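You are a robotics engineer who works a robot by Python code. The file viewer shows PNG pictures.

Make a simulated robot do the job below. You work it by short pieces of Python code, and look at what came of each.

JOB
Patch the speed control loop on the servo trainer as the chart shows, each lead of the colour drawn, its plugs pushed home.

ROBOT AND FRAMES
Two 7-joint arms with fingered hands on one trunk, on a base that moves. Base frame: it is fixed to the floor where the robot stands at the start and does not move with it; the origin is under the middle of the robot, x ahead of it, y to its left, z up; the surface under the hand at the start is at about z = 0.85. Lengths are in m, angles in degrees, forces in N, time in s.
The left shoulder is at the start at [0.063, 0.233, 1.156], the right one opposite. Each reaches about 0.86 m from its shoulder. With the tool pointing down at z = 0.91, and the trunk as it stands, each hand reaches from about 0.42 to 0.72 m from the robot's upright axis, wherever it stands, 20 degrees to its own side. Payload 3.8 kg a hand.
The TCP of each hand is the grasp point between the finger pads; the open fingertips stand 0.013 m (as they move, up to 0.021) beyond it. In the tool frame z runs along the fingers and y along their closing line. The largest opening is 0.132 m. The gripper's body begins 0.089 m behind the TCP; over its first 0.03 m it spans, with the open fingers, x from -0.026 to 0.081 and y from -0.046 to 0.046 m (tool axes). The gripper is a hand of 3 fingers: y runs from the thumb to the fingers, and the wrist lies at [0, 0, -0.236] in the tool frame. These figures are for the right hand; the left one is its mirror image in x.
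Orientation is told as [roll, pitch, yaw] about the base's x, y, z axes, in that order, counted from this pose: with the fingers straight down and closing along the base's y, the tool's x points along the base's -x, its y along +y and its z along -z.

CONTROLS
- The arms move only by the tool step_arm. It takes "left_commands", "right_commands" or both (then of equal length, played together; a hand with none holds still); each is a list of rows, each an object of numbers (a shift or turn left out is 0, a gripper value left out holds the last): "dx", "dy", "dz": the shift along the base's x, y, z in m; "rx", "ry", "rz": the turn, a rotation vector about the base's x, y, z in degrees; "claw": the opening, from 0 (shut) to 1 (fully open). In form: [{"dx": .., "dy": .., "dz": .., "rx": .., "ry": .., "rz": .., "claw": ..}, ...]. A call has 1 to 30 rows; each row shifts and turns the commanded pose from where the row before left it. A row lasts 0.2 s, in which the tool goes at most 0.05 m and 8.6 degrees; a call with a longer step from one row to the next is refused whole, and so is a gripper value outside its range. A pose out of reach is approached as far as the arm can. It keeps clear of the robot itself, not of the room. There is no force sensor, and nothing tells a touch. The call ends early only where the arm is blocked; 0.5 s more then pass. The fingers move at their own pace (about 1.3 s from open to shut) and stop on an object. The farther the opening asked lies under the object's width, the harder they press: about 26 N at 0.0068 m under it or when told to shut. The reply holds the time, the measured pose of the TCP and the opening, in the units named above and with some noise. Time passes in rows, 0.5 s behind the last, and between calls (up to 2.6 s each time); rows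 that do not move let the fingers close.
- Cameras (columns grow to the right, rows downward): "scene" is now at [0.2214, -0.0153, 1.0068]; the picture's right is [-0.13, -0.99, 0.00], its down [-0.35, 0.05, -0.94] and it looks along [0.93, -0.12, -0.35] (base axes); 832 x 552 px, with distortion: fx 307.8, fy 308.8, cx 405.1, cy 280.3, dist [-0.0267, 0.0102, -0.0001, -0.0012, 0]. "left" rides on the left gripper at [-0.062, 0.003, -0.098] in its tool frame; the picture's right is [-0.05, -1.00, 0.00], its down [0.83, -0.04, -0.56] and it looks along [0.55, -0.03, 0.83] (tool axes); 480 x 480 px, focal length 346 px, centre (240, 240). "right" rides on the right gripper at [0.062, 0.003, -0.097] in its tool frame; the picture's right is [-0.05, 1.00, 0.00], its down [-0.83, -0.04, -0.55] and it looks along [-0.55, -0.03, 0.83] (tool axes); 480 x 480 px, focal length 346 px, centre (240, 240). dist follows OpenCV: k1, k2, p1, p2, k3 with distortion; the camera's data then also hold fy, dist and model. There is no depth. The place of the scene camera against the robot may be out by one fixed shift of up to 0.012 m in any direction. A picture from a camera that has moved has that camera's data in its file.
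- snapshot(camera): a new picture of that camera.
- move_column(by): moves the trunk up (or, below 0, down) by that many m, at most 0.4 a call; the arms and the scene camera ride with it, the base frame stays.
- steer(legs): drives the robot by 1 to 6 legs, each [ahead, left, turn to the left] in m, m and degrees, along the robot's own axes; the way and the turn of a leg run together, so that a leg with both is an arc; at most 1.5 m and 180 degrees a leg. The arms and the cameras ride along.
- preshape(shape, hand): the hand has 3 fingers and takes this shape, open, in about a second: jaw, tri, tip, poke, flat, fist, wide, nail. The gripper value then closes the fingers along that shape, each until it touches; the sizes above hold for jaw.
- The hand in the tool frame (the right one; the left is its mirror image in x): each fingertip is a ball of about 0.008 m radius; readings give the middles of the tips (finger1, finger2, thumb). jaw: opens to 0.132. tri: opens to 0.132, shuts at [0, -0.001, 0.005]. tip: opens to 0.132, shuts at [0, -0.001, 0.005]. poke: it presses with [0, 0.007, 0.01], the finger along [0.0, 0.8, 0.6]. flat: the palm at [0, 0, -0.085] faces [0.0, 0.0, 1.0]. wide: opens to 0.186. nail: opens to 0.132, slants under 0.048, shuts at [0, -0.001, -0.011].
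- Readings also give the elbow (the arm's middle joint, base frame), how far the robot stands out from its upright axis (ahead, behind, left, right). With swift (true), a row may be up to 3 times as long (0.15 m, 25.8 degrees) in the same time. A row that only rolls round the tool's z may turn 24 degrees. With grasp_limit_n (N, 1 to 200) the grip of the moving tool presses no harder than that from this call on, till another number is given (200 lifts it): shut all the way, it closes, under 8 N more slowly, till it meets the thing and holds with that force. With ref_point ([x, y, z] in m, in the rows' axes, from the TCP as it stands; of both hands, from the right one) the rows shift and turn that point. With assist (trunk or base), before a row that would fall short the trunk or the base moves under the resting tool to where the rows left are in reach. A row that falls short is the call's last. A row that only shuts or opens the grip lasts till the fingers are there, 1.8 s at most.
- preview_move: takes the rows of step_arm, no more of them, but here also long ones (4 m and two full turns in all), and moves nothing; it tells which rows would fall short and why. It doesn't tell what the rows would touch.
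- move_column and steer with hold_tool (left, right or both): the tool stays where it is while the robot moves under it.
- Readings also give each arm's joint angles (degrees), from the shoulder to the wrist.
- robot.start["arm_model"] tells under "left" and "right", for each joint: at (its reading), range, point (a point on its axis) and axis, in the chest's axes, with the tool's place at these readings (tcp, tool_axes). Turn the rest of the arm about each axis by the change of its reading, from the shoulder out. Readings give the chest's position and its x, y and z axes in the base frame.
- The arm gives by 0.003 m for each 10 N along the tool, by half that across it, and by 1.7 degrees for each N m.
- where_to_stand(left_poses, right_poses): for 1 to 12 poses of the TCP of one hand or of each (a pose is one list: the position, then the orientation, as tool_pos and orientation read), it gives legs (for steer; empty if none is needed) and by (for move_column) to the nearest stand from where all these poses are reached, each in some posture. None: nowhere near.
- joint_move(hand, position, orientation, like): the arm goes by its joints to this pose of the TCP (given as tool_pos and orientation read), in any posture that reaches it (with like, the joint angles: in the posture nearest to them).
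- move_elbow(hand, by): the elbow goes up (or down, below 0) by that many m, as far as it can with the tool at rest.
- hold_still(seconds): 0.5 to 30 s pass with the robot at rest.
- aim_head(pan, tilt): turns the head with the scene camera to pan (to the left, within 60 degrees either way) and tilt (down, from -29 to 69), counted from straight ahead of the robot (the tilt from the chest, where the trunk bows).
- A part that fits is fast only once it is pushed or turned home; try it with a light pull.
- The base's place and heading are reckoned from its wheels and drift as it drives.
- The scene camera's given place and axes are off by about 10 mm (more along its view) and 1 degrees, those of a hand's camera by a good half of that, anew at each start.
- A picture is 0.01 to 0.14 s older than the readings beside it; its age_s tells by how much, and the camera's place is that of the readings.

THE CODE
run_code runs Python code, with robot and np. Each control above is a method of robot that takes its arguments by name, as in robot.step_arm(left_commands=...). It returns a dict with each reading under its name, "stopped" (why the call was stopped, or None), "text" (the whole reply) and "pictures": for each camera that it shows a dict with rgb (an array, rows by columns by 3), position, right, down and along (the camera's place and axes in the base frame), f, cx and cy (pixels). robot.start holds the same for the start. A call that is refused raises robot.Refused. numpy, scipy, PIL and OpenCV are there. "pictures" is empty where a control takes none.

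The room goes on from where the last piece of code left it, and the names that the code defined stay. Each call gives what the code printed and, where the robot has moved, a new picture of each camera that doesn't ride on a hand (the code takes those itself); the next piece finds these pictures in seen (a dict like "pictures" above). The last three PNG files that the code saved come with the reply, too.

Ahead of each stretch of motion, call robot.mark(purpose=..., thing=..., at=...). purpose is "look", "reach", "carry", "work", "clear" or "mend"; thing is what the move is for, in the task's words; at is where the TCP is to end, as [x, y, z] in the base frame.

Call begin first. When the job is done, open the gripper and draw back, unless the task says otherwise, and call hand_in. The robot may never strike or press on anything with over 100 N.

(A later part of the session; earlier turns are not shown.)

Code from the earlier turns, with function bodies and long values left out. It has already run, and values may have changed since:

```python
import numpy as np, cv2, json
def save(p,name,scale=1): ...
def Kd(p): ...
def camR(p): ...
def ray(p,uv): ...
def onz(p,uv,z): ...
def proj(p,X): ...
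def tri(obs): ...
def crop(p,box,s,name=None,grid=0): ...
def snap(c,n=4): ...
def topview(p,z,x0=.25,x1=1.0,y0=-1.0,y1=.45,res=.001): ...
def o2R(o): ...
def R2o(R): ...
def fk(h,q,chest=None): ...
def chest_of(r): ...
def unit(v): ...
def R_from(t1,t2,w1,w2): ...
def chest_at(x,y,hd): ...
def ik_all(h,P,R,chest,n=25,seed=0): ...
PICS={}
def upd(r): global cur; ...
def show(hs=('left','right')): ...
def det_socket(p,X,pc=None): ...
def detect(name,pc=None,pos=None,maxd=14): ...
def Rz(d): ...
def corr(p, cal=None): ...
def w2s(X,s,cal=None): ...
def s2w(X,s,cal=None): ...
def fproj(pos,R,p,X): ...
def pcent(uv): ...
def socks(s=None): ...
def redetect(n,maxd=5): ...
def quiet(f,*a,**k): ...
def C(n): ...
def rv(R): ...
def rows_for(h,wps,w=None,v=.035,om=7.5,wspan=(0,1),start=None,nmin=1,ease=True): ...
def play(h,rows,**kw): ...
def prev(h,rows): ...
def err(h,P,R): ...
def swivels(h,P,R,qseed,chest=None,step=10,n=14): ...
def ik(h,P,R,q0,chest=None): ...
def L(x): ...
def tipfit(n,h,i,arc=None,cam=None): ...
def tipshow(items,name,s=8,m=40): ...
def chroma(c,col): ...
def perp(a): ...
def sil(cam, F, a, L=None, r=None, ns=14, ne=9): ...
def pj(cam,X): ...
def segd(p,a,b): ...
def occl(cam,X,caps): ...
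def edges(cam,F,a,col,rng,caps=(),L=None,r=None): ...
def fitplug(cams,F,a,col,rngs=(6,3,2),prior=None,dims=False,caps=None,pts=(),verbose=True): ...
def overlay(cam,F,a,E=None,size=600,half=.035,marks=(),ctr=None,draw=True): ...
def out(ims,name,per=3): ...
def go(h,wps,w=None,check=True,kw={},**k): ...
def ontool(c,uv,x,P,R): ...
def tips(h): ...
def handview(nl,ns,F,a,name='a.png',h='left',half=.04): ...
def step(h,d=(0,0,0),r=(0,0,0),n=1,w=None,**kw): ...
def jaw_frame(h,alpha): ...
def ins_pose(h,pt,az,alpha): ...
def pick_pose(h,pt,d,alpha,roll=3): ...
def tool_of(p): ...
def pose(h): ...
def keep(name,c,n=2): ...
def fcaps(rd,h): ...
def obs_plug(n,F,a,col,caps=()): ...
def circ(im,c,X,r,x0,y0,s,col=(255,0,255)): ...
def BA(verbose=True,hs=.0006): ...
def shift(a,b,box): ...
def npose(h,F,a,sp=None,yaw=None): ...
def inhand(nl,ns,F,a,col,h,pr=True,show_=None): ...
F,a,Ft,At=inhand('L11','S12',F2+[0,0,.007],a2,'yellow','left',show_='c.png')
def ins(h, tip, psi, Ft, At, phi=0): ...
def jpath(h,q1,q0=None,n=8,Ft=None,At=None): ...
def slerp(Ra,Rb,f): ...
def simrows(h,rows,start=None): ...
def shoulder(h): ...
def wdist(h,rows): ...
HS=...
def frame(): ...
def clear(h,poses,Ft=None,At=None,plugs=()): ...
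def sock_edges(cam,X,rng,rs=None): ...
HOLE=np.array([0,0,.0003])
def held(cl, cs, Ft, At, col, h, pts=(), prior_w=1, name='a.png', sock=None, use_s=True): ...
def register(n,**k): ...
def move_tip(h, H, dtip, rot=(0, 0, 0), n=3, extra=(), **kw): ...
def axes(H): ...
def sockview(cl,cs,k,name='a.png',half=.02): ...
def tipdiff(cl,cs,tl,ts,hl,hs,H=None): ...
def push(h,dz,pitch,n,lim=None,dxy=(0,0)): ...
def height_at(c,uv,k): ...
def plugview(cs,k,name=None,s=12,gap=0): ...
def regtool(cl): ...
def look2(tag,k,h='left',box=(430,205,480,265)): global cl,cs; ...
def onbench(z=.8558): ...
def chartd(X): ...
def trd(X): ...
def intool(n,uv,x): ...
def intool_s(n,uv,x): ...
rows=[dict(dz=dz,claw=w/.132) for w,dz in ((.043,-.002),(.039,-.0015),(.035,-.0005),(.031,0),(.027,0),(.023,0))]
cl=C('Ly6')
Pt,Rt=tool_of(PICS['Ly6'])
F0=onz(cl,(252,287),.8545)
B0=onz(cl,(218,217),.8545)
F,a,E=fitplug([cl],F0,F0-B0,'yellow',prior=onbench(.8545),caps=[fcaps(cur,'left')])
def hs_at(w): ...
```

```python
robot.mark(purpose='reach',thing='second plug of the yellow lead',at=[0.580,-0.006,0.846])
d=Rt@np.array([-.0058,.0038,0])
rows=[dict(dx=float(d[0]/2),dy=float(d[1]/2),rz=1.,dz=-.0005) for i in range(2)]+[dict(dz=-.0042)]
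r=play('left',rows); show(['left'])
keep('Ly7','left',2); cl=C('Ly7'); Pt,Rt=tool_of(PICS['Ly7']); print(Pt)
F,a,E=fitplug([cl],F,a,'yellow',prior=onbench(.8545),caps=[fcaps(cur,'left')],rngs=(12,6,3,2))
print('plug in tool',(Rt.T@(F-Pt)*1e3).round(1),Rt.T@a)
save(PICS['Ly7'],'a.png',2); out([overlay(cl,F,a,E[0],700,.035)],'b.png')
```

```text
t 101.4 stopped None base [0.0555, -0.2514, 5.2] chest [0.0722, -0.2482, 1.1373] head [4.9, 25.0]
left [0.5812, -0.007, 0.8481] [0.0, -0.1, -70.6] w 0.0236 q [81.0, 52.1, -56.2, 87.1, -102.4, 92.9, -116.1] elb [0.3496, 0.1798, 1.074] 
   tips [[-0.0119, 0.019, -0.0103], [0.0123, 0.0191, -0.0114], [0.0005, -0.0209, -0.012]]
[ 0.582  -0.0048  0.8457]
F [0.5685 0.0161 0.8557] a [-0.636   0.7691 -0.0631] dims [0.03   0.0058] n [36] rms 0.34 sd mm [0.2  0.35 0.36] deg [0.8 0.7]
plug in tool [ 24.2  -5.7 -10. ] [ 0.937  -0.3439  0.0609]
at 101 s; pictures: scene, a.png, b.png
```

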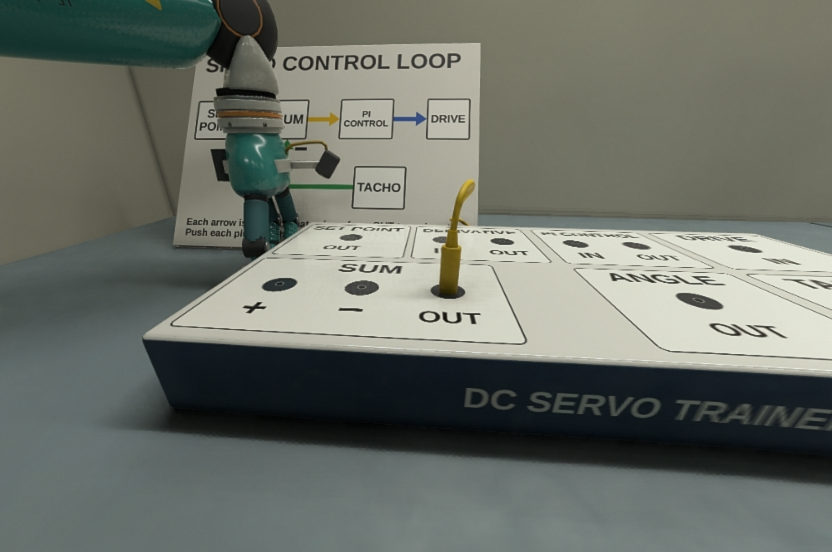

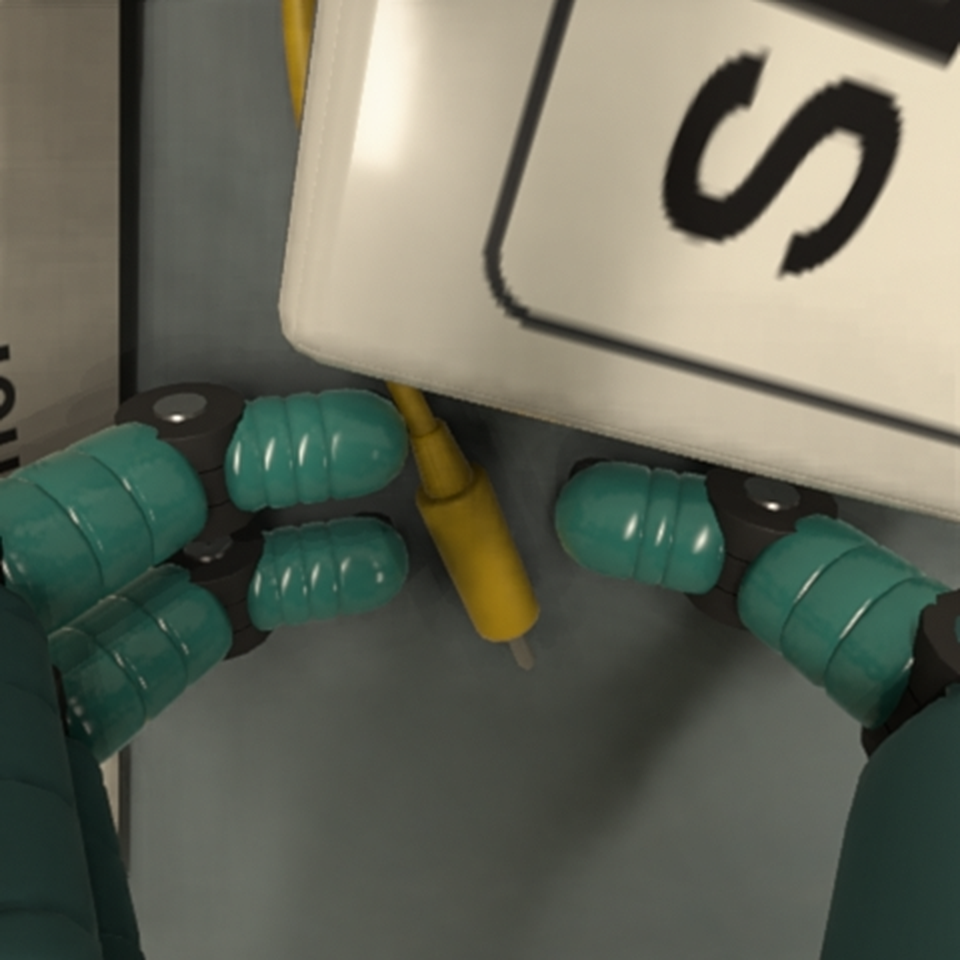

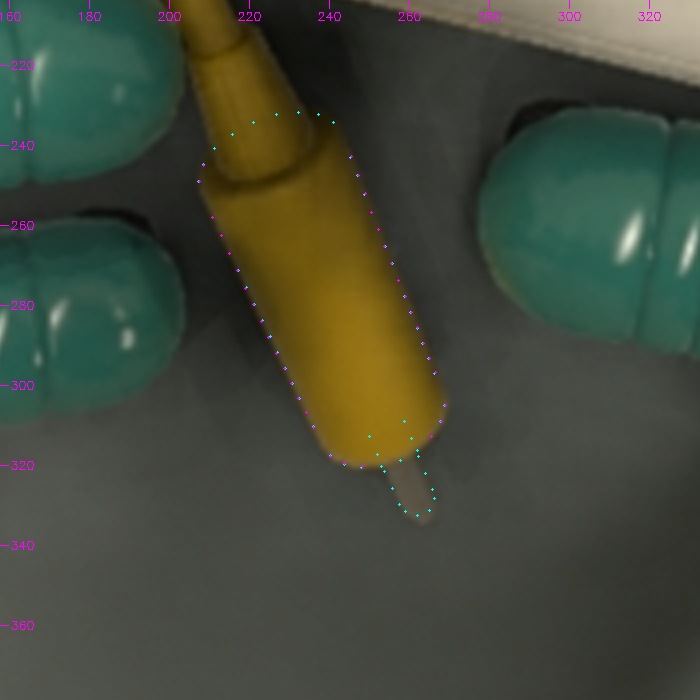

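```python
r=play('left',[dict(claw=0.)],grasp_limit_n=5); show(['left'])
keep('Ly8','left',1)
robot.mark(purpose='carry',thing='second plug of the yellow lead',at=[0.575,-0.32,0.965])
r=play('left',[dict(dz=z) for z in (.004,.005,.006,.008,.008)]); show(['left'])
keep('Ly9','left',2); keep('Sy9','scene',1)
out([crop(PICS[n],(120,120,360,360),3) for n in ('Ly8','Ly9','L13')],'a.png')
```

```text
t 102.2 stopped None base [0.0555, -0.2514, 5.2] chest [0.0722, -0.2483, 1.1372] head [4.9, 25.0]
left [0.5812, -0.0073, 0.8482] [0.0, -0.1, -70.6] w 0.0131 q [81.0, 52.1, -56.2, 87.1, -102.4, 92.9, -116.1] elb [0.3496, 0.1798, 1.074] 
   tips [[-0.012, 0.014, -0.011], [0.012, 0.0124, -0.0109], [-0.0002, -0.0153, -0.0118]]
t 104.0 stopped None base [0.0555, -0.2514, 5.2] chest [0.0724, -0.2482, 1.1372] head [4.9, 25.0]
left [0.5803, -0.006, 0.8749] [-0.1, -0.1, -70.7] w 0.0067 q [83.3, 53.3, -55.1, 88.1, -100.2, 95.6, -115.6] elb [0.3507, 0.1834, 1.0868] 
   tips [[-0.0122, 0.0119, -0.0111], [0.012, 0.0073, -0.0108], [-0.0002, -0.0153, -0.0118]]
at 104 s; pictures: scene
```

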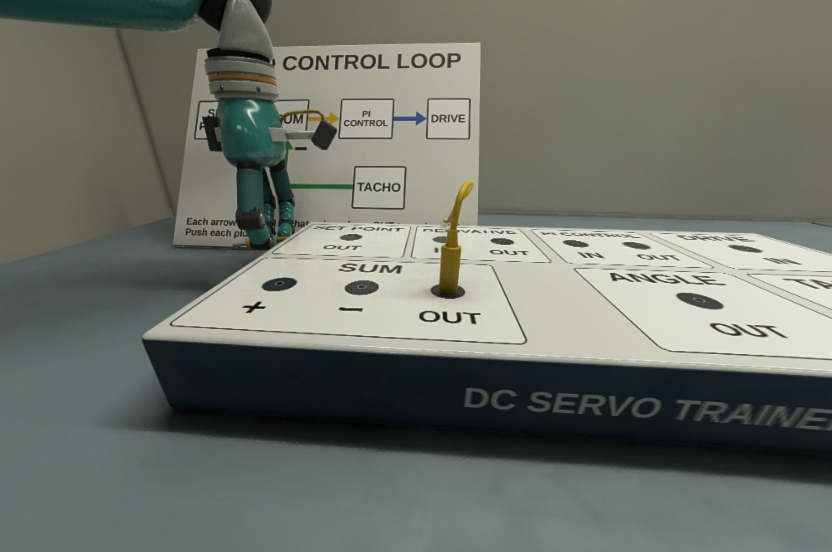

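View a.png

```text
The path a.png is not an absolute path, it should start with `/`. Maybe you meant /a.png?
```

```python
out([crop(PICS[n],(140,140,360,360),3,None,20) for n in ('Ly8','Ly9','L13')],'c.png')
crop(PICS['Sy9'],(225,190,315,270),9,'b.png',10)
```

```text
at 104 s; pictures: c.png, b.png
```

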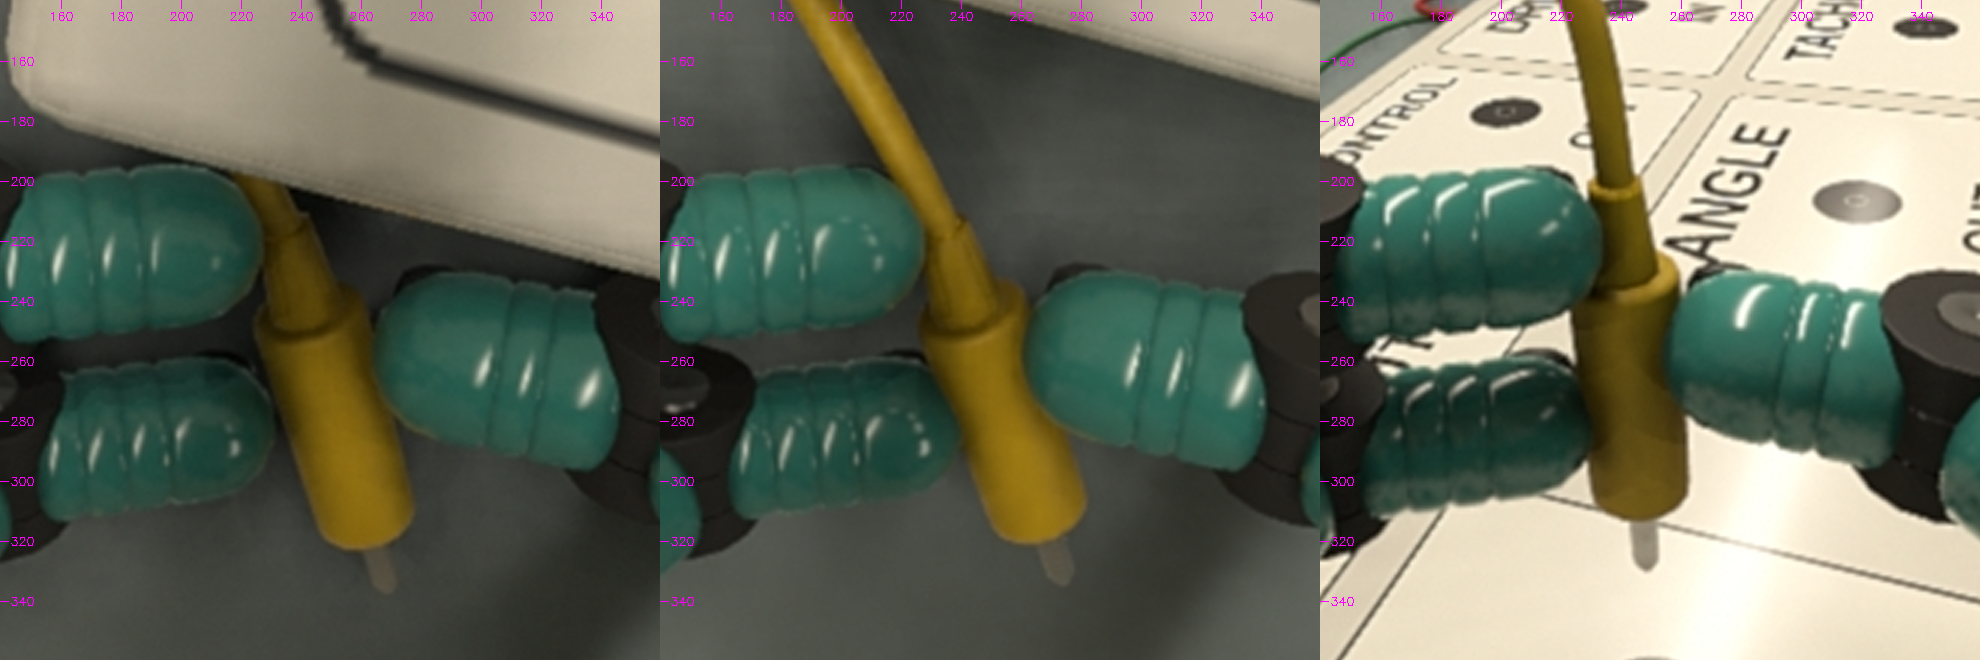

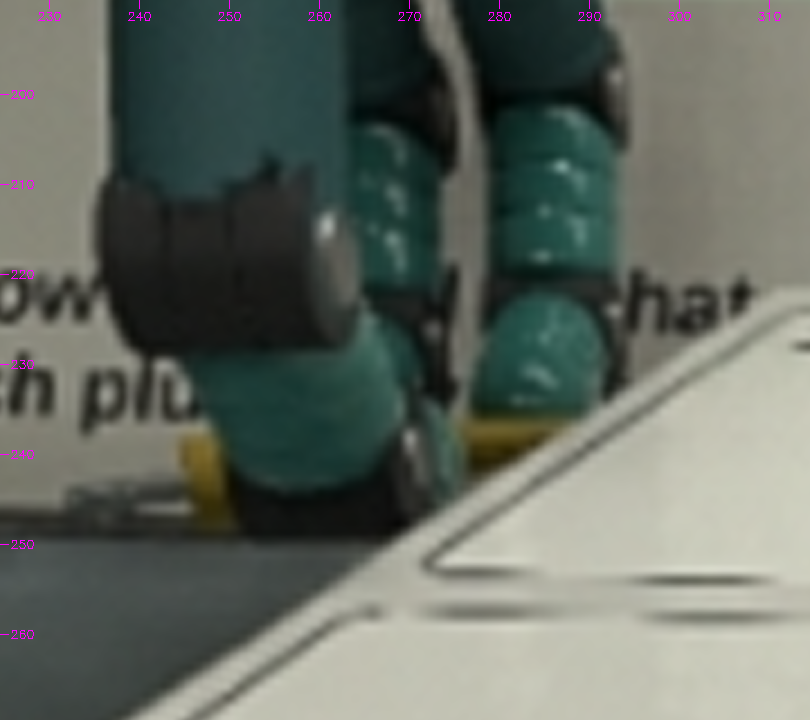

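```python
robot.mark(purpose='mend',thing='second plug of the yellow lead (square it in the fingers)',at=[0.572,0.012,0.85])
P0,R0_=pose('left'); P1=P0+[-.006,.018,0]; P1[2]=.8495
r=go('left',[(P0+[-.004,.012,-.008],Rz(5)@R0_),(P1,Rz(9)@R0_)],v=.012)
keep('Ly10','left',1)
r=play('left',[dict(claw=.0055/.132),dict(claw=.0055/.132),dict(claw=.0055/.132)],grasp_limit_n=5); show(['left'])
keep('Ly11','left',2)
out([crop(PICS[n],(120,100,360,360),3,None,20) for n in ('Ly10','Ly11')],'c.png')
```

```text
t 105.2 stopped None base [0.0555, -0.2514, 5.2] chest [0.0725, -0.2482, 1.1371] head [4.9, 25.0]
left [0.573, 0.0114, 0.8502] [-0.2, -0.1, -61.9] w 0.0067 q [79.7, 54.9, -55.1, 88.8, -101.6, 93.1, -108.5] elb [0.3386, 0.1957, 1.0769] 
   tips [[-0.0122, 0.0119, -0.0111], [0.012, 0.0073, -0.0108], [-0.0002, -0.0153, -0.0118]]
err mm [ 1.7 -0.5 -1.2] deg [-0.02  0.11 -0.37]
t 106.2 stopped None base [0.0555, -0.2514, 5.2] chest [0.0725, -0.2482, 1.1371] head [4.9, 25.0]
left [0.573, 0.0113, 0.8503] [-0.2, -0.1, -61.9] w 0.0067 q [79.7, 54.9, -55.1, 88.9, -101.6, 93.1, -108.5] elb [0.3386, 0.1957, 1.0769] 
   tips [[-0.0114, 0.0125, -0.0101], [0.0119, 0.0119, -0.0114], [0.0, -0.0119, -0.0124]]
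at 106 s; pictures: scene, c.png
```

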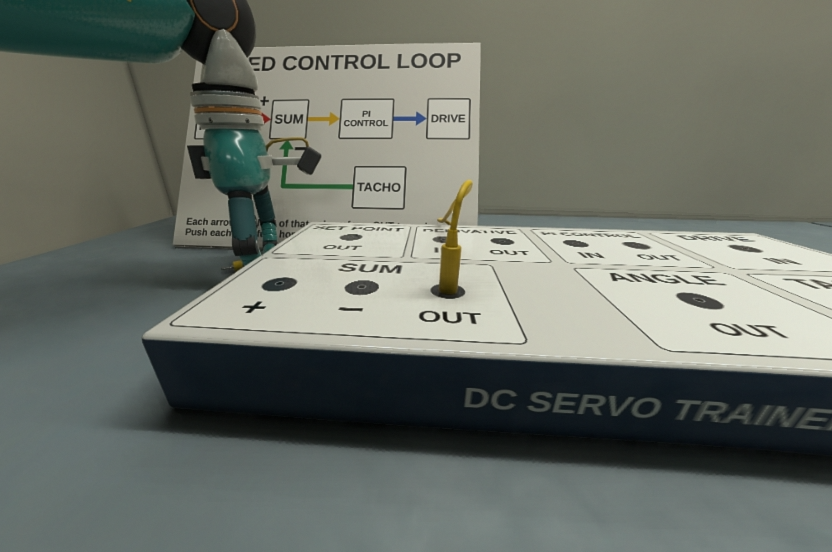

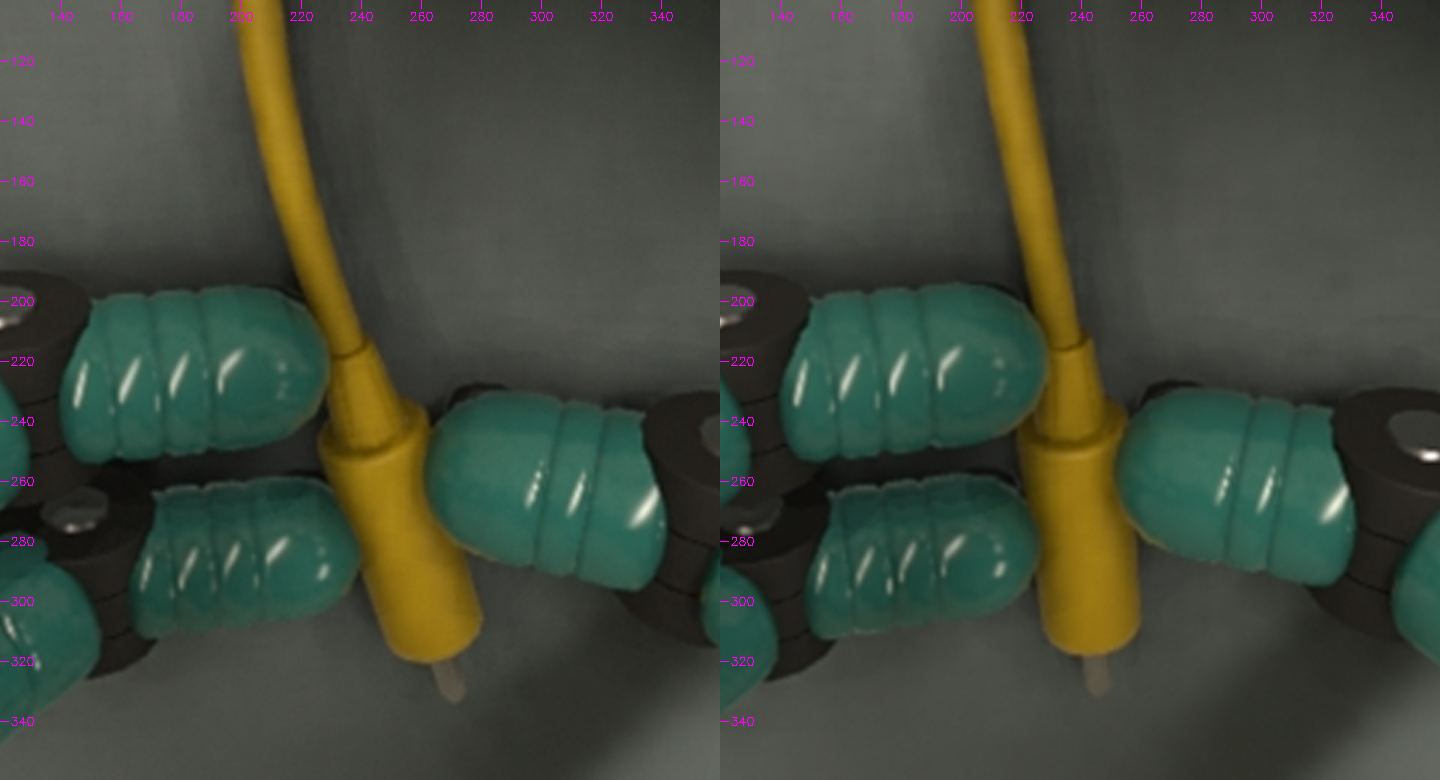

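```python
cl=C('Ly11'); Pt,Rt=tool_of(PICS['Ly11'])
def prior_in(Pt,Rt,z=-.0086): return lambda F,a: np.array([((Rt.T@(F-a*.02-Pt))[2]-z)/.0005,(Rt.T@a)[2]/.02])
F,a,E=fitplug([cl],Pt+Rt@np.array([.0255,-.002,-.0086]),Rt@np.array([.995,-.08,0]),'yellow',prior=prior_in(Pt,Rt),caps=[fcaps(cur,'left')],rngs=(5,3,2))
Ft1,At1=Ft.copy(),At.copy()
Ft,At=Rt.T@(F-Pt),Rt.T@a; print(Ft*1e3,At); At=unit([At[0],At[1],0])
print(cur['stands out'])
Hh=socks()['pii']+HOLE
D=Rz(5.2)@np.array([.05,-.13,0])
P2,R2=ins('left',Hh-D+[-.004,.02,.095],-78,Ft,At,2)
P0,R0_=pose('left')
wps=[(P0+[-.004,.002,.03],R0_),(P0+[-.015,0,.085],slerp(R0_,R2,.15)),(np.array([.535,-.06,1.01]),slerp(R0_,R2,.6)),(P2,R2)]
rows=rows_for('left',wps,v=.03,om=7.5); prev('left',rows); print(clear('left',simrows('left',rows),Ft,At,['sumo'])); print(wdist('left',rows))
print(P2,R2o(R2))
```

```text
F [0.5607 0.0354 0.8557] a [-0.5743  0.8163 -0.0612] dims [0.03   0.0058] n [22] rms 0.43 sd mm [0.21 0.3  0.35] deg [0.8 0.8]
[26.291  -2.6188 -7.3727] [ 0.9908 -0.1208  0.0609]
[0.61, 0.28, 0.491, 0.604]
15 rows: every row is in reach
left fingertips at the last pose, as now bent (base frame): [[0.523, -0.18, 1.049], [0.525, -0.178, 1.025], [0.5, -0.182, 1.034]]
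[[ 24  37  51  66  78  87  88  87  85  87  91  94  95  96  96]
 [ 16  44  69  87 101 111 120 127 132 135 138 141 143 144 143]
 [ 16  35  56  72  86  98 108 117 124 130 136 142 147 150 151]
 [195 197 199 202 202 195 184 172 159 145 128 110  93  81  76]]
[0.48 0.47 0.46 0.45 0.44 0.43 0.42 0.41 0.41 0.4  0.39 0.39 0.39 0.39 0.39]
[ 0.5156 -0.1899  1.0336] [  73.9111  -82.7654 -152.0327]
at 106 s; pictures: scene
```

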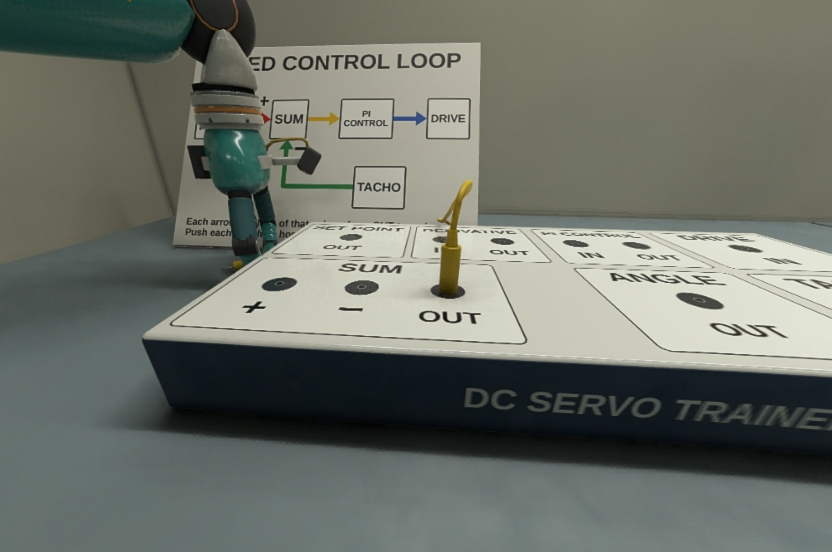

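```python
Ft=np.array([.0255,-.0026,-.0086])
robot.mark(purpose='carry',thing='second plug of the yellow lead to PI CONTROL IN',at=[0.578,-0.32,0.94])
r=go('left',wps,v=.03,om=7.5)
keep('Ly12','left',2); keep('Sy12','scene',1); save(PICS['Ly12'],'a.png',2)
```

```text
t 109.8 stopped None base [0.0555, -0.2514, 5.2] chest [0.0725, -0.2482, 1.1372] head [4.9, 25.0]
left [0.5142, -0.1908, 1.0352] [75.5, -82.9, -153.4] w 0.0053 q [44.8, 44.1, -17.7, 112.7, -65.7, 46.1, -147.9] elb [0.2355, 0.1942, 0.929] 
   tips [[-0.0117, 0.0098, -0.0111], [0.0125, 0.0109, -0.011], [0.0, -0.0119, -0.0124]]
err mm [-1.2  0.5  0.7] deg [-0.2   0.02  0.03]
at 111 s; pictures: scene, a.png
```

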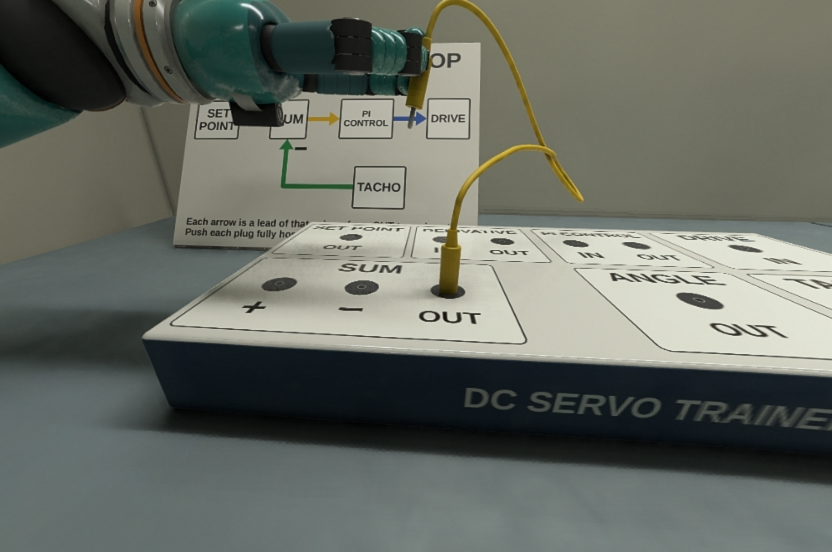

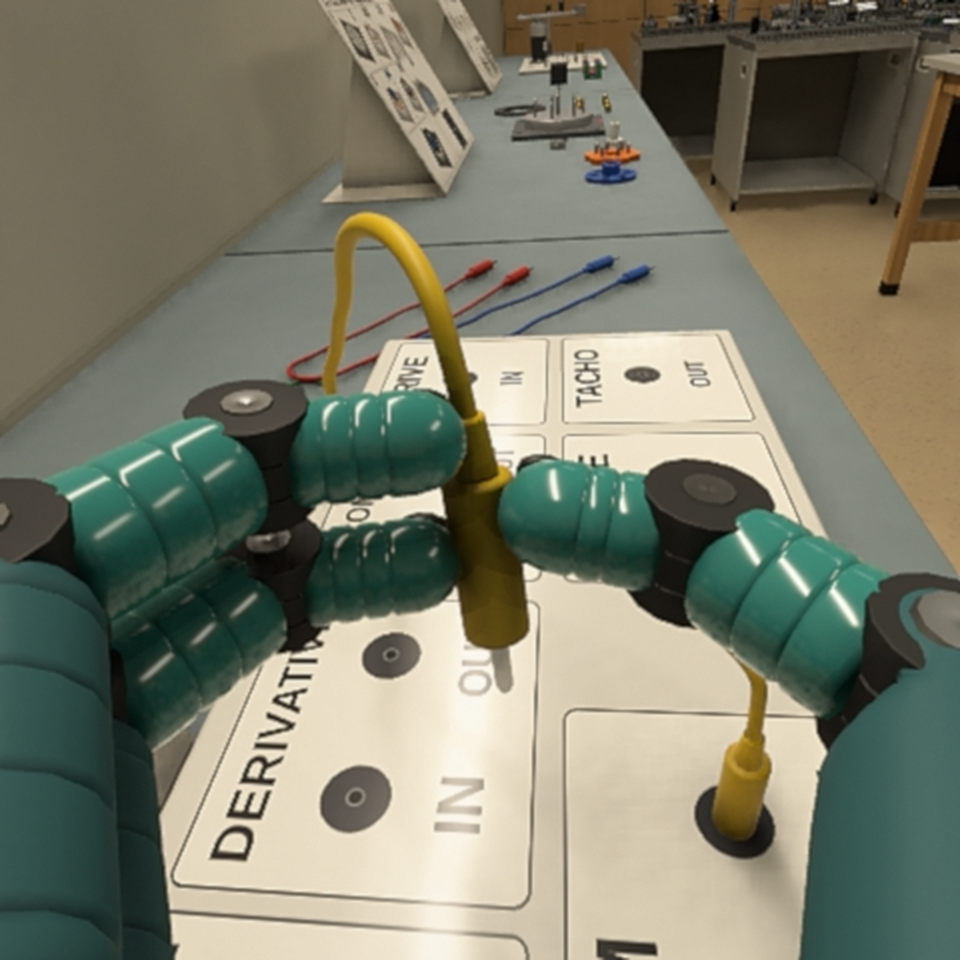

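```python
cl=register('Ly12',skip=['sumo']); cs=register('Sy12',skip=['sumo'])
Pt,Rt=regtool(cl)
T,e=tri([(cl,(252.5,343)),(cs,(410.7,126.3))]); print(T,e,(Rt.T@(T-Pt)*1e3).round(1))
Rr,e=tri([(cl,(236.5,209)),(cs,(428.3,37.5))]); print(Rr,e,(Rt.T@(Rr-Pt)*1e3).round(1))
a=unit(T-Rr); print(Rt.T@a,np.linalg.norm(T-Rr))
out([crop(cl,(180,180,340,360),5,None,10),crop(cs,(370,25,450,115+0),10,None,10)],'a.png')
crop(cs,(340,0,470,140),7,'b.png',10)
```

```text
Ly12 reg [-0.17 -1.81 -1.38  0.18 -4.69 -0.73 -0.04] {'tacho': 36, 'deri': 36, 'dero': 36} rms 0.16
Sy12 reg [-0.08  0.03 -0.02  0.05 -0.04 -0.02  0.02] {'sump': 36, 'summ': 36, 'angle': 36, 'setp': 36, 'deri': 18, 'dero': 36, 'pii': 36, 'pio': 36, 'drive': 36} rms 0.13
[ 0.5101 -0.1777  0.9946] [array([-0.0341, -2.6104]), array([-1.0543,  0.8984])] [ 38.3  -6.4 -13. ]
[ 0.5139 -0.1882  1.0456] [array([ 0.538 , -2.9586]), array([-0.7911,  1.5836])] [-12.5   1.3  -3.4]
[ 0.9721 -0.1475 -0.1825] 0.05223836265119591
at 111 s; pictures: a.png, b.png
```

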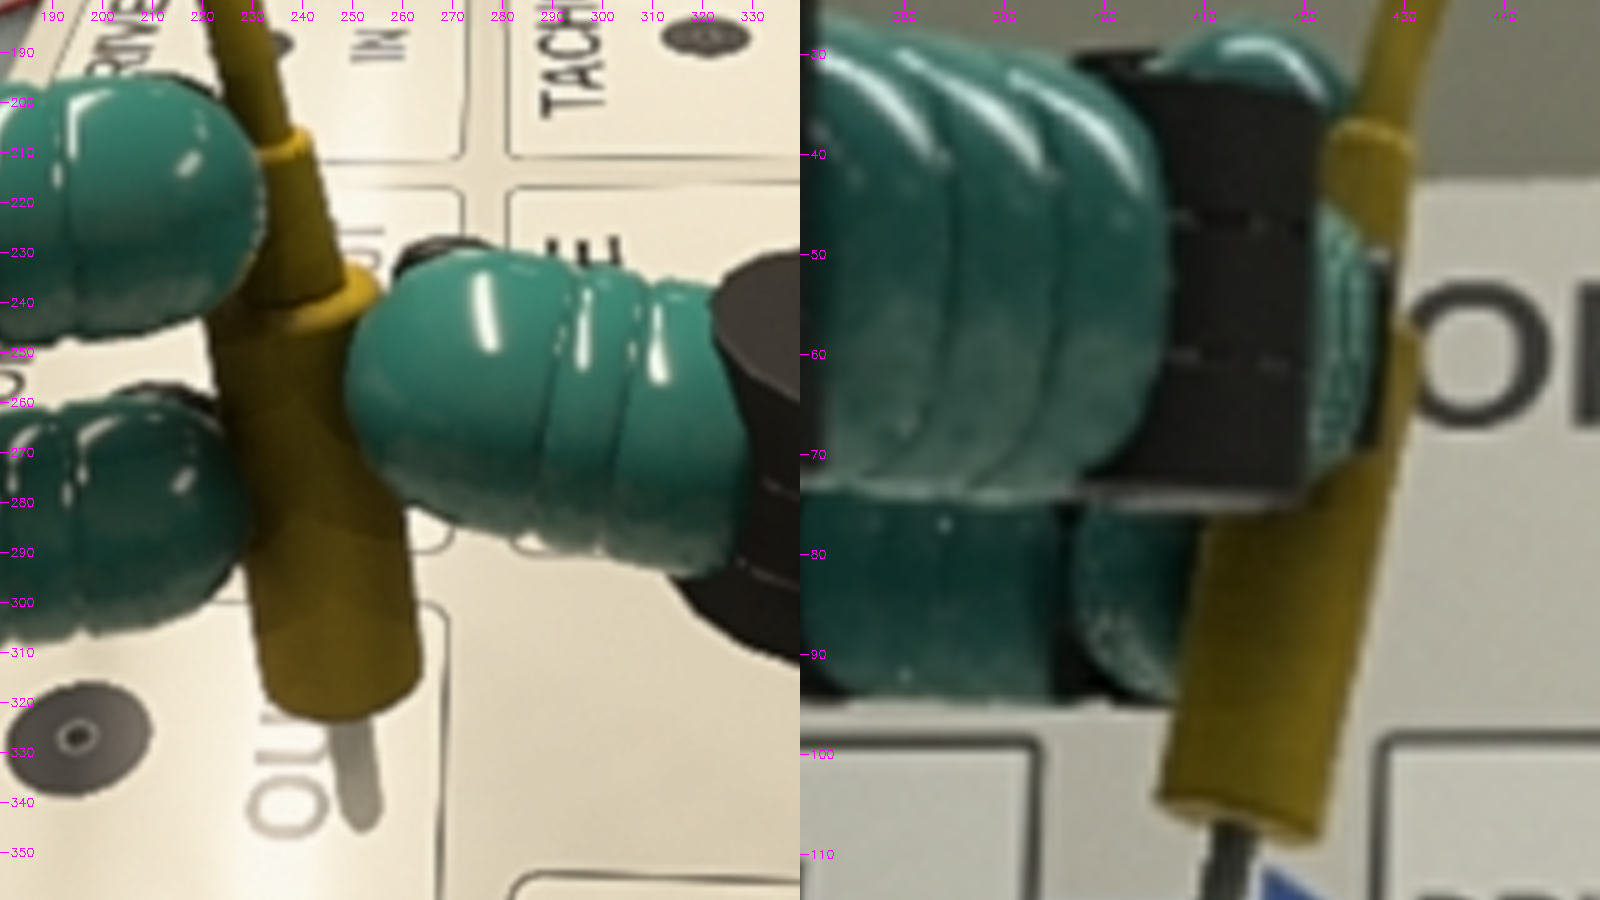

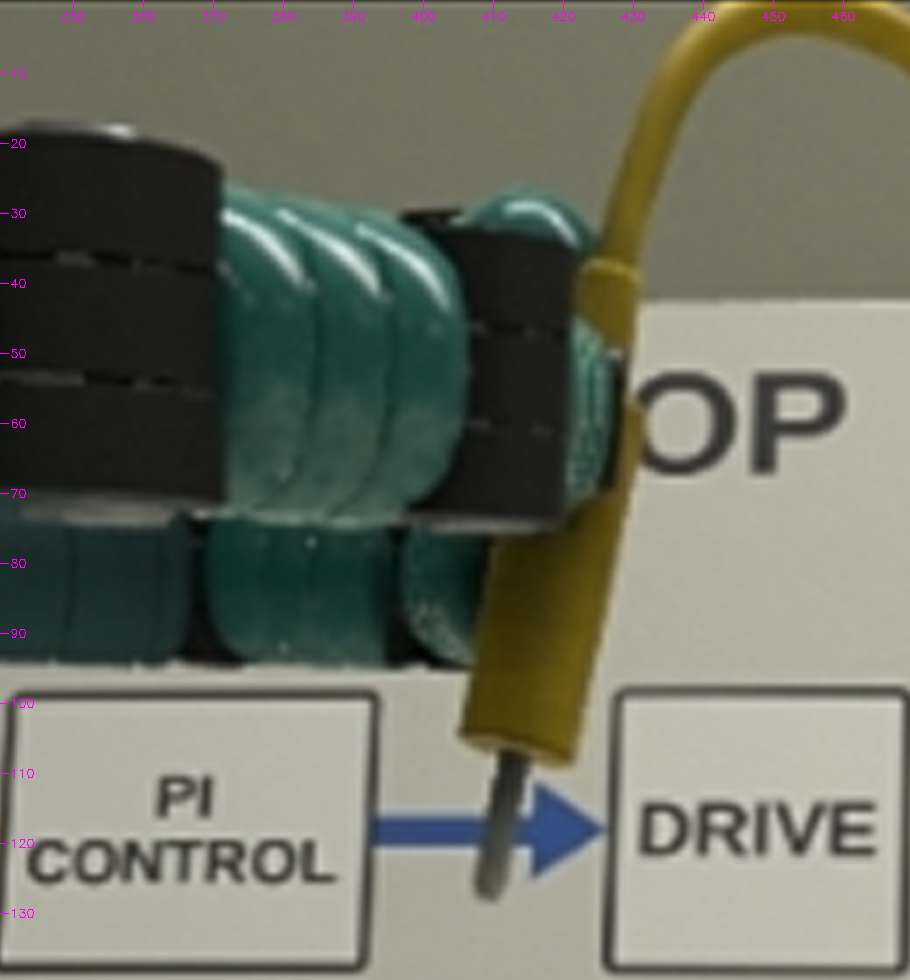

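```python
r=play('left',[dict(claw=.002/.132)],grasp_limit_n=5); show(['left'])
keep('Ly13','left',2); keep('Sy13','scene',2)
out([crop(PICS['Ly13'],(180,180,340,360),5,None,10),crop(PICS['Sy13'],(350,20,470,140),8,None,10)[:900]],'a.png')
```

```text
t 110.9 stopped None base [0.0555, -0.2514, 5.2] chest [0.0725, -0.2482, 1.1371] head [4.9, 25.0]
left [0.5141, -0.1911, 1.0351] [74.8, -82.9, -152.7] w 0.0054 q [44.8, 44.1, -17.8, 112.7, -65.9, 46.0, -147.7] elb [0.2355, 0.1942, 0.929] 
   tips [[-0.0119, 0.0112, -0.0102], [0.0125, 0.0109, -0.011], [0.0, -0.0119, -0.0124]]
at 111 s; pictures: scene, a.png
```

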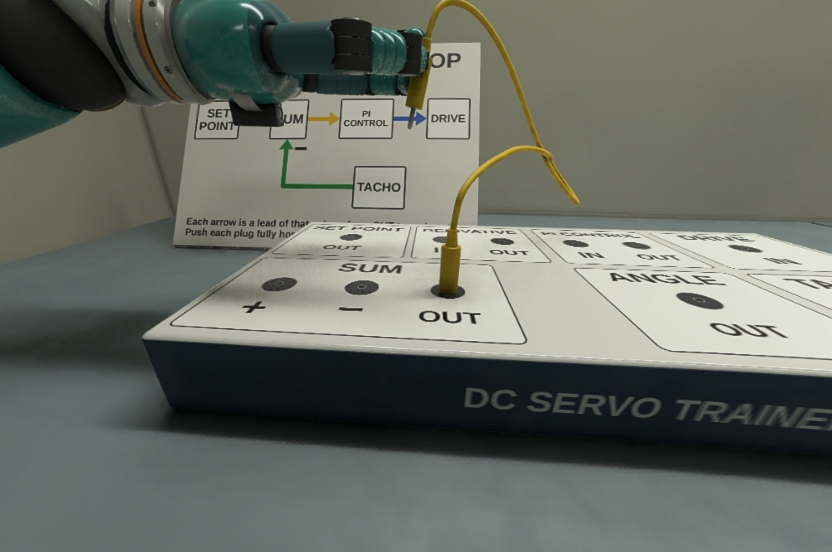

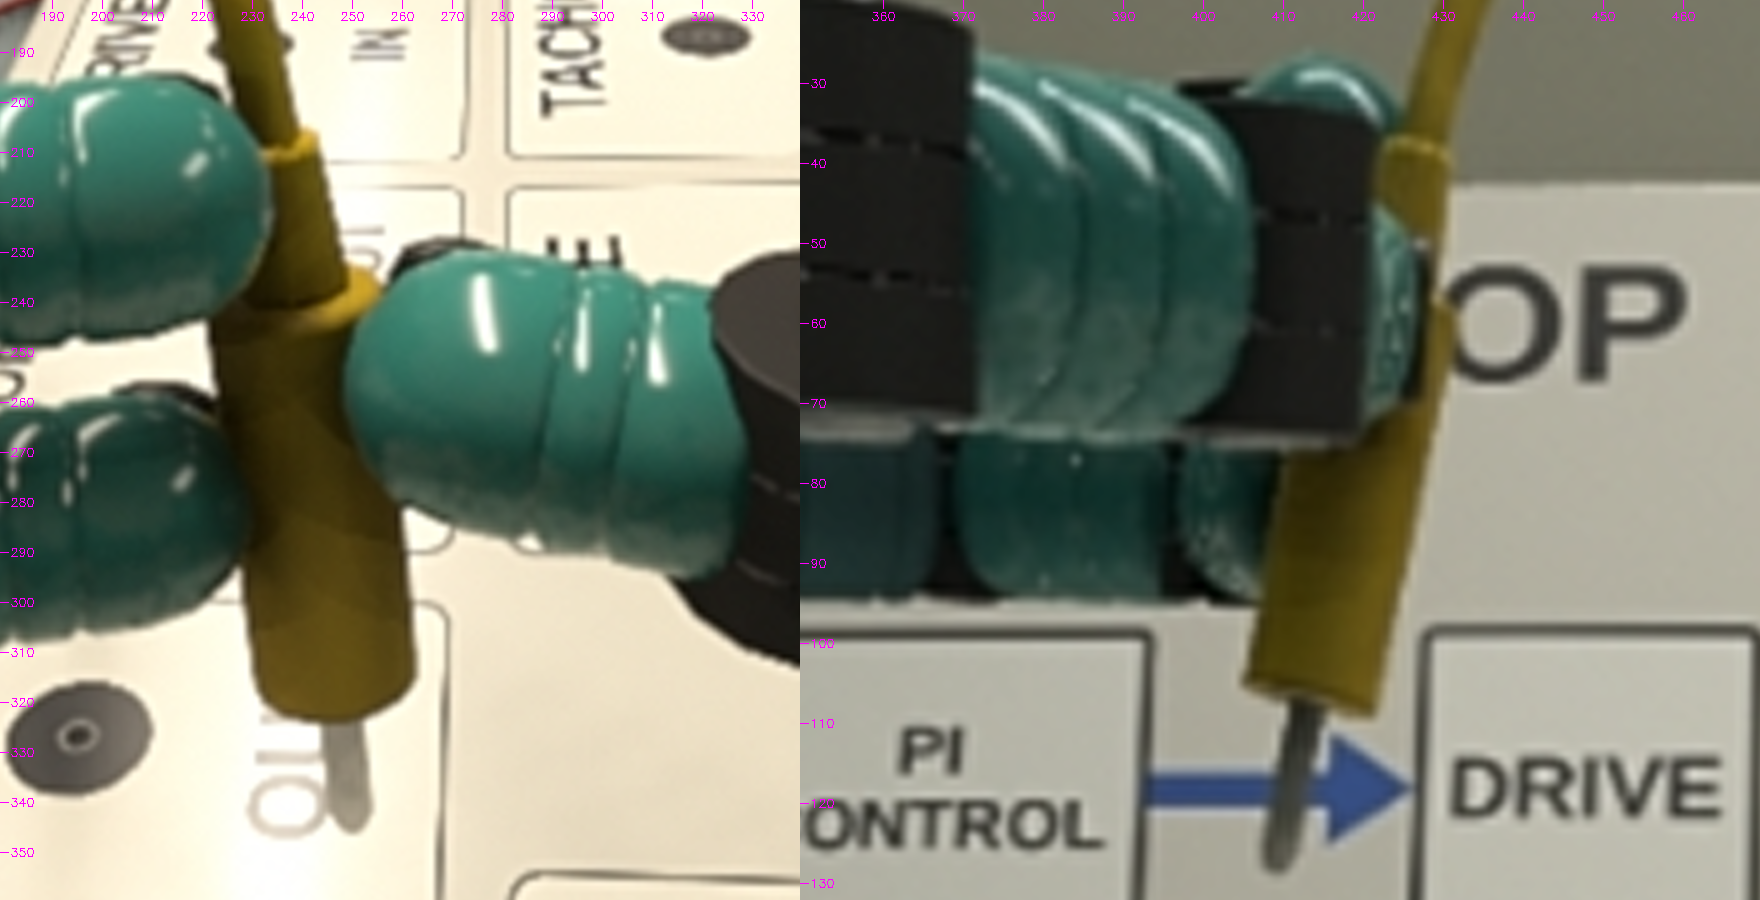

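```python
ch=chest_of(cur); ch2=(ch[0]+D,ch[1])
Pf,Rf=ins('left',Hh-[0,0,.0137],-78,Ft,At,5)
print(Pf); swivels('left',Pf,Rf,cur['left_joint angles'],ch2,step=14,n=12)
print('now'); P0,R0_=pose('left'); swivels('left',P0,R0_,cur['left_joint angles'],ch,step=14,n=10)
```

```text
[ 0.5819 -0.338   0.9235]
  -5 [  49.   51.  -43.  104.  -44.   33. -178.] [0.308 0.089 0.956] 0.0000
   0 [  46.   47.  -37.  104.  -53.   37. -171.] [0.299 0.078 0.935] 0.0000
   5 [  43.   42.  -30.  104.  -61.   42. -166.] [0.289 0.062 0.913] 0.0000
   9 [  40.   37.  -24.  103.  -69.   48. -162.] [0.279 0.041 0.89 ] 0.0000
  12 [  37.   30.  -17.  103.  -76.   55. -159.] [0.27  0.014 0.869] 0.0000
  14 [  36.   24.  -11.  103.  -82.   62. -157.] [ 0.263 -0.017  0.851] 0.0000
  15 [  35.   16.   -4.  103.  -88.   70. -157.] [ 0.259 -0.053  0.838] 0.0000
  15 [  35.    9.    2.  103.  -94.   78. -157.] [ 0.257 -0.09   0.83 ] 0.0000
  14 [  35.    1.    9.  103.  -99.   86. -158.] [ 0.258 -0.129  0.828] 0.0000
  12 [  37.   -6.   16.  103. -105.   94. -159.] [ 0.262 -0.166  0.831] 0.0000
  10 [  39.  -12.   23.  103. -111.  101. -162.] [ 0.268 -0.201  0.84 ] 0.0000
   4 [  43.  -18.   31.  104. -117.  107. -165.] [ 0.277 -0.233  0.854] 0.0000
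   0 [  47.  -24.   39.  104. -123.  113. -168.] [ 0.286 -0.259  0.87 ] 0.0000
  -4 [  52.  -28.   47.  104. -129.  118. -172.] [ 0.296 -0.282  0.888] 0.0000
  -8 [  58.  -31.   56.  104. -135.  123. -177.] [ 0.307 -0.3    0.906] 0.0000
now
  -8 [  60.   66.  -46.  114.  -23.   27. -180.] [0.257 0.256 1.044] 0.0000
   0 [  56.   63.  -41.  113.  -32.   29. -173.] [0.253 0.251 1.025] 0.0000
   6 [  53.   59.  -35.  113.  -41.   32. -165.] [0.248 0.244 1.004] 0.0000
  13 [  50.   55.  -29.  113.  -50.   35. -159.] [0.244 0.233 0.98 ] 0.0000
  19 [  47.   50.  -23.  113.  -58.   40. -153.] [0.24  0.218 0.955] 0.0000
  23 [  45.   44.  -17.  113.  -65.   46. -148.] [0.236 0.197 0.929] 0.0000
  27 [  43.   37.  -11.  113.  -72.   53. -145.] [0.234 0.171 0.904] 0.0000
  29 [  42.   30.   -6.  112.  -78.   61. -142.] [0.232 0.138 0.881] 0.0000
  31 [  41.   22.    0.  112.  -84.   69. -141.] [0.233 0.102 0.864] 0.0000
  31 [  42.   14.    6.  112.  -89.   78. -140.] [0.235 0.062 0.853] 0.0000
  28 [  43.    7.   12.  113.  -94.   86. -140.] [0.239 0.021 0.848] 0.0000
  20 [  45.   -1.   19.  113.  -99.   95. -141.] [ 0.244 -0.019  0.85 ] 0.0000
  12 [  48.   -8.   25.  113. -104.  103. -143.] [ 0.251 -0.057  0.858] 0.0000
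   4 [  52.  -14.   32.  113. -109.  110. -145.] [ 0.258 -0.092  0.872] 0.0000
  -1 [  56.  -20.   40.  113. -114.  117. -148.] [ 0.267 -0.122  0.89 ] 0.0000
  -7 [  61.  -24.   48.  114. -120.  123. -152.] [ 0.275 -0.148  0.91 ] 0.0000
at 111 s; pictures: none, as the robot has not moved
```

```python
q0=np.array(cur['left_joint angles'])
for psi in (-78,-70):
    Pf,Rf=ins('left',Hh-[0,0,.0137],psi,Ft,At,5)
    print(psi); swivels('left',Pf,Rf,[49,51,-43,104,136,-33,2],ch2,step=14,n=5)
Ph,Rh=ins('left',Hh+[0,0,.06],-74,Ft,At,1)
q1=ik('left',Ph,Rh,[52,58,-45,106,140,-30,0],ch2); print(q1.round(),fk('left',q1,ch2)[2][3])
ps=[]
for t in np.linspace(0,1,13):
    p,r,pts=fk('left',q0+(q1-q0)*t,ch2); ps.append((p,r)); print('%.2f'%t,p.round(3),'wrist',pts[5].round(3),'elb',pts[3].round(3),'x',r[:,0].round(2),'z',r[:,2].round(2))
print(clear('left',ps,Ft,At,['sumo']))
```

```text
-78
  -9 [ 64.  60. -65. 104. 173. -25. -28.] [0.341 0.107 1.024] 0.0000
   0 [ 60.  58. -59. 104. 164. -26. -20.] [0.333 0.105 1.009] 0.0000
   9 [ 56.  56. -54. 104. 155. -27. -12.] [0.326 0.102 0.993] 0.0000
  18 [ 53.  54. -49. 104. 145. -30.  -5.] [0.317 0.097 0.975] 0.0000
  27 [ 49.  51. -43. 104. 136. -32.   2.] [0.308 0.089 0.956] 0.0000
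  36 [ 46.  47. -37. 104. 127. -36.   9.] [0.299 0.078 0.935] 0.0000
  40 [ 43.  42. -30. 104. 119. -41.  14.] [0.289 0.062 0.913] 0.0000
  40 [ 40.  37. -24. 103. 112. -48.  18.] [0.279 0.041 0.891] 0.0000
  40 [ 37.  31. -17. 103. 105. -54.  21.] [0.27  0.014 0.87 ] 0.0000
  40 [ 36.  24. -11. 103.  98. -62.  23.] [ 0.263 -0.017  0.852] 0.0000
-70
  -8 [ 58.  60. -60. 111. 173. -14. -29.] [0.323 0.113 1.008] 0.0000
   1 [ 56.  59. -57. 111. 163. -14. -20.] [0.318 0.112 0.999] 0.0000
  11 [ 53.  58. -54. 111. 153. -15. -11.] [0.312 0.109 0.989] 0.0000
  21 [ 51.  56. -50. 111. 143. -17.  -2.] [0.306 0.106 0.977] 0.0000
  30 [ 48.  54. -46. 111. 133. -19.   6.] [0.299 0.101 0.963] 0.0000
  33 [ 45.  51. -41. 110. 124. -22.  13.] [0.29  0.094 0.946] 0.0000
  33 [ 42.  47. -36. 110. 115. -27.  19.] [0.28  0.082 0.926] 0.0000
  33 [ 39.  42. -30. 110. 107. -33.  24.] [0.269 0.065 0.903] 0.0000
  34 [ 36.  36. -23. 110. 100. -40.  27.] [0.257 0.041 0.88 ] 0.0000
  34 [ 33.  29. -17. 110.  94. -47.  28.] [0.247 0.011 0.858] 0.0000
[ 54.  58. -44. 113. 143. -22.   5.] [0.3143 0.1118 0.9953]
0.00 [ 0.577 -0.316  1.035] wrist [ 0.527 -0.085  1.042] elb [0.299 0.072 0.929] x [ 0.11  0.06 -0.99] z [ 0.21 -0.98 -0.03]
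0.08 [ 0.565 -0.32   1.078] wrist [ 0.527 -0.09   1.04 ] elb [0.301 0.075 0.934] x [-0.29 -0.2  -0.93] z [ 0.16 -0.97  0.16]
0.17 [ 0.567 -0.314  1.115] wrist [ 0.527 -0.094  1.038] elb [0.303 0.079 0.94 ] x [-0.67 -0.35 -0.66] z [ 0.17 -0.93  0.33]
0.25 [ 0.581 -0.302  1.141] wrist [ 0.526 -0.098  1.035] elb [0.305 0.082 0.945] x [-0.91 -0.35 -0.22] z [ 0.23 -0.86  0.45]
0.33 [ 0.603 -0.289  1.152] wrist [ 0.526 -0.101  1.032] elb [0.307 0.086 0.95 ] x [-0.94 -0.21  0.27] z [ 0.33 -0.8   0.51]
0.42 [ 0.629 -0.279  1.148] wrist [ 0.525 -0.103  1.029] elb [0.308 0.089 0.956] x [-0.73  0.03  0.68] z [ 0.44 -0.74  0.5 ]
0.50 [ 0.653 -0.274  1.13 ] wrist [ 0.524 -0.105  1.025] elb [0.31  0.092 0.961] x [-0.34  0.29  0.89] z [ 0.54 -0.71  0.44]
0.58 [ 0.668 -0.276  1.101] wrist [ 0.523 -0.107  1.022] elb [0.311 0.096 0.967] x [0.13 0.51 0.85] z [ 0.61 -0.72  0.34]
0.67 [ 0.672 -0.284  1.068] wrist [ 0.522 -0.108  1.018] elb [0.312 0.099 0.973] x [0.55 0.62 0.56] z [ 0.63 -0.74  0.21]
0.75 [ 0.663 -0.297  1.035] wrist [ 0.521 -0.109  1.014] elb [0.313 0.102 0.978] x [0.79 0.61 0.1 ] z [ 0.6  -0.79  0.09]
0.83 [ 0.643 -0.311  1.01 ] wrist [ 0.52  -0.109  1.01 ] elb [0.313 0.106 0.984] x [ 0.78  0.48 -0.4 ] z [ 0.52 -0.85 -0.  ]
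0.92 [ 0.614 -0.325  0.997] wrist [ 0.518 -0.109  1.006] elb [0.314 0.109 0.99 ] x [ 0.53  0.27 -0.8 ] z [ 0.4  -0.91 -0.04]
1.00 [ 0.582 -0.335  0.998] wrist [ 0.517 -0.108  1.002] elb [0.314 0.112 0.995] x [ 0.11  0.05 -0.99] z [ 0.28 -0.96 -0.02]
[[ 98 105 102  99  97  93  90  86  83  68  49  55  61]
 [145 152 150 147 144 141 138 134 130 114  97 103 108]
 [122 146 156 142 117 102 102  70  62  82 102 104 114]
 [ 87 108 116 119 115 111 108 104 101  98  90  76  62]]
at 111 s; pictures: none, as the robot has not moved
```

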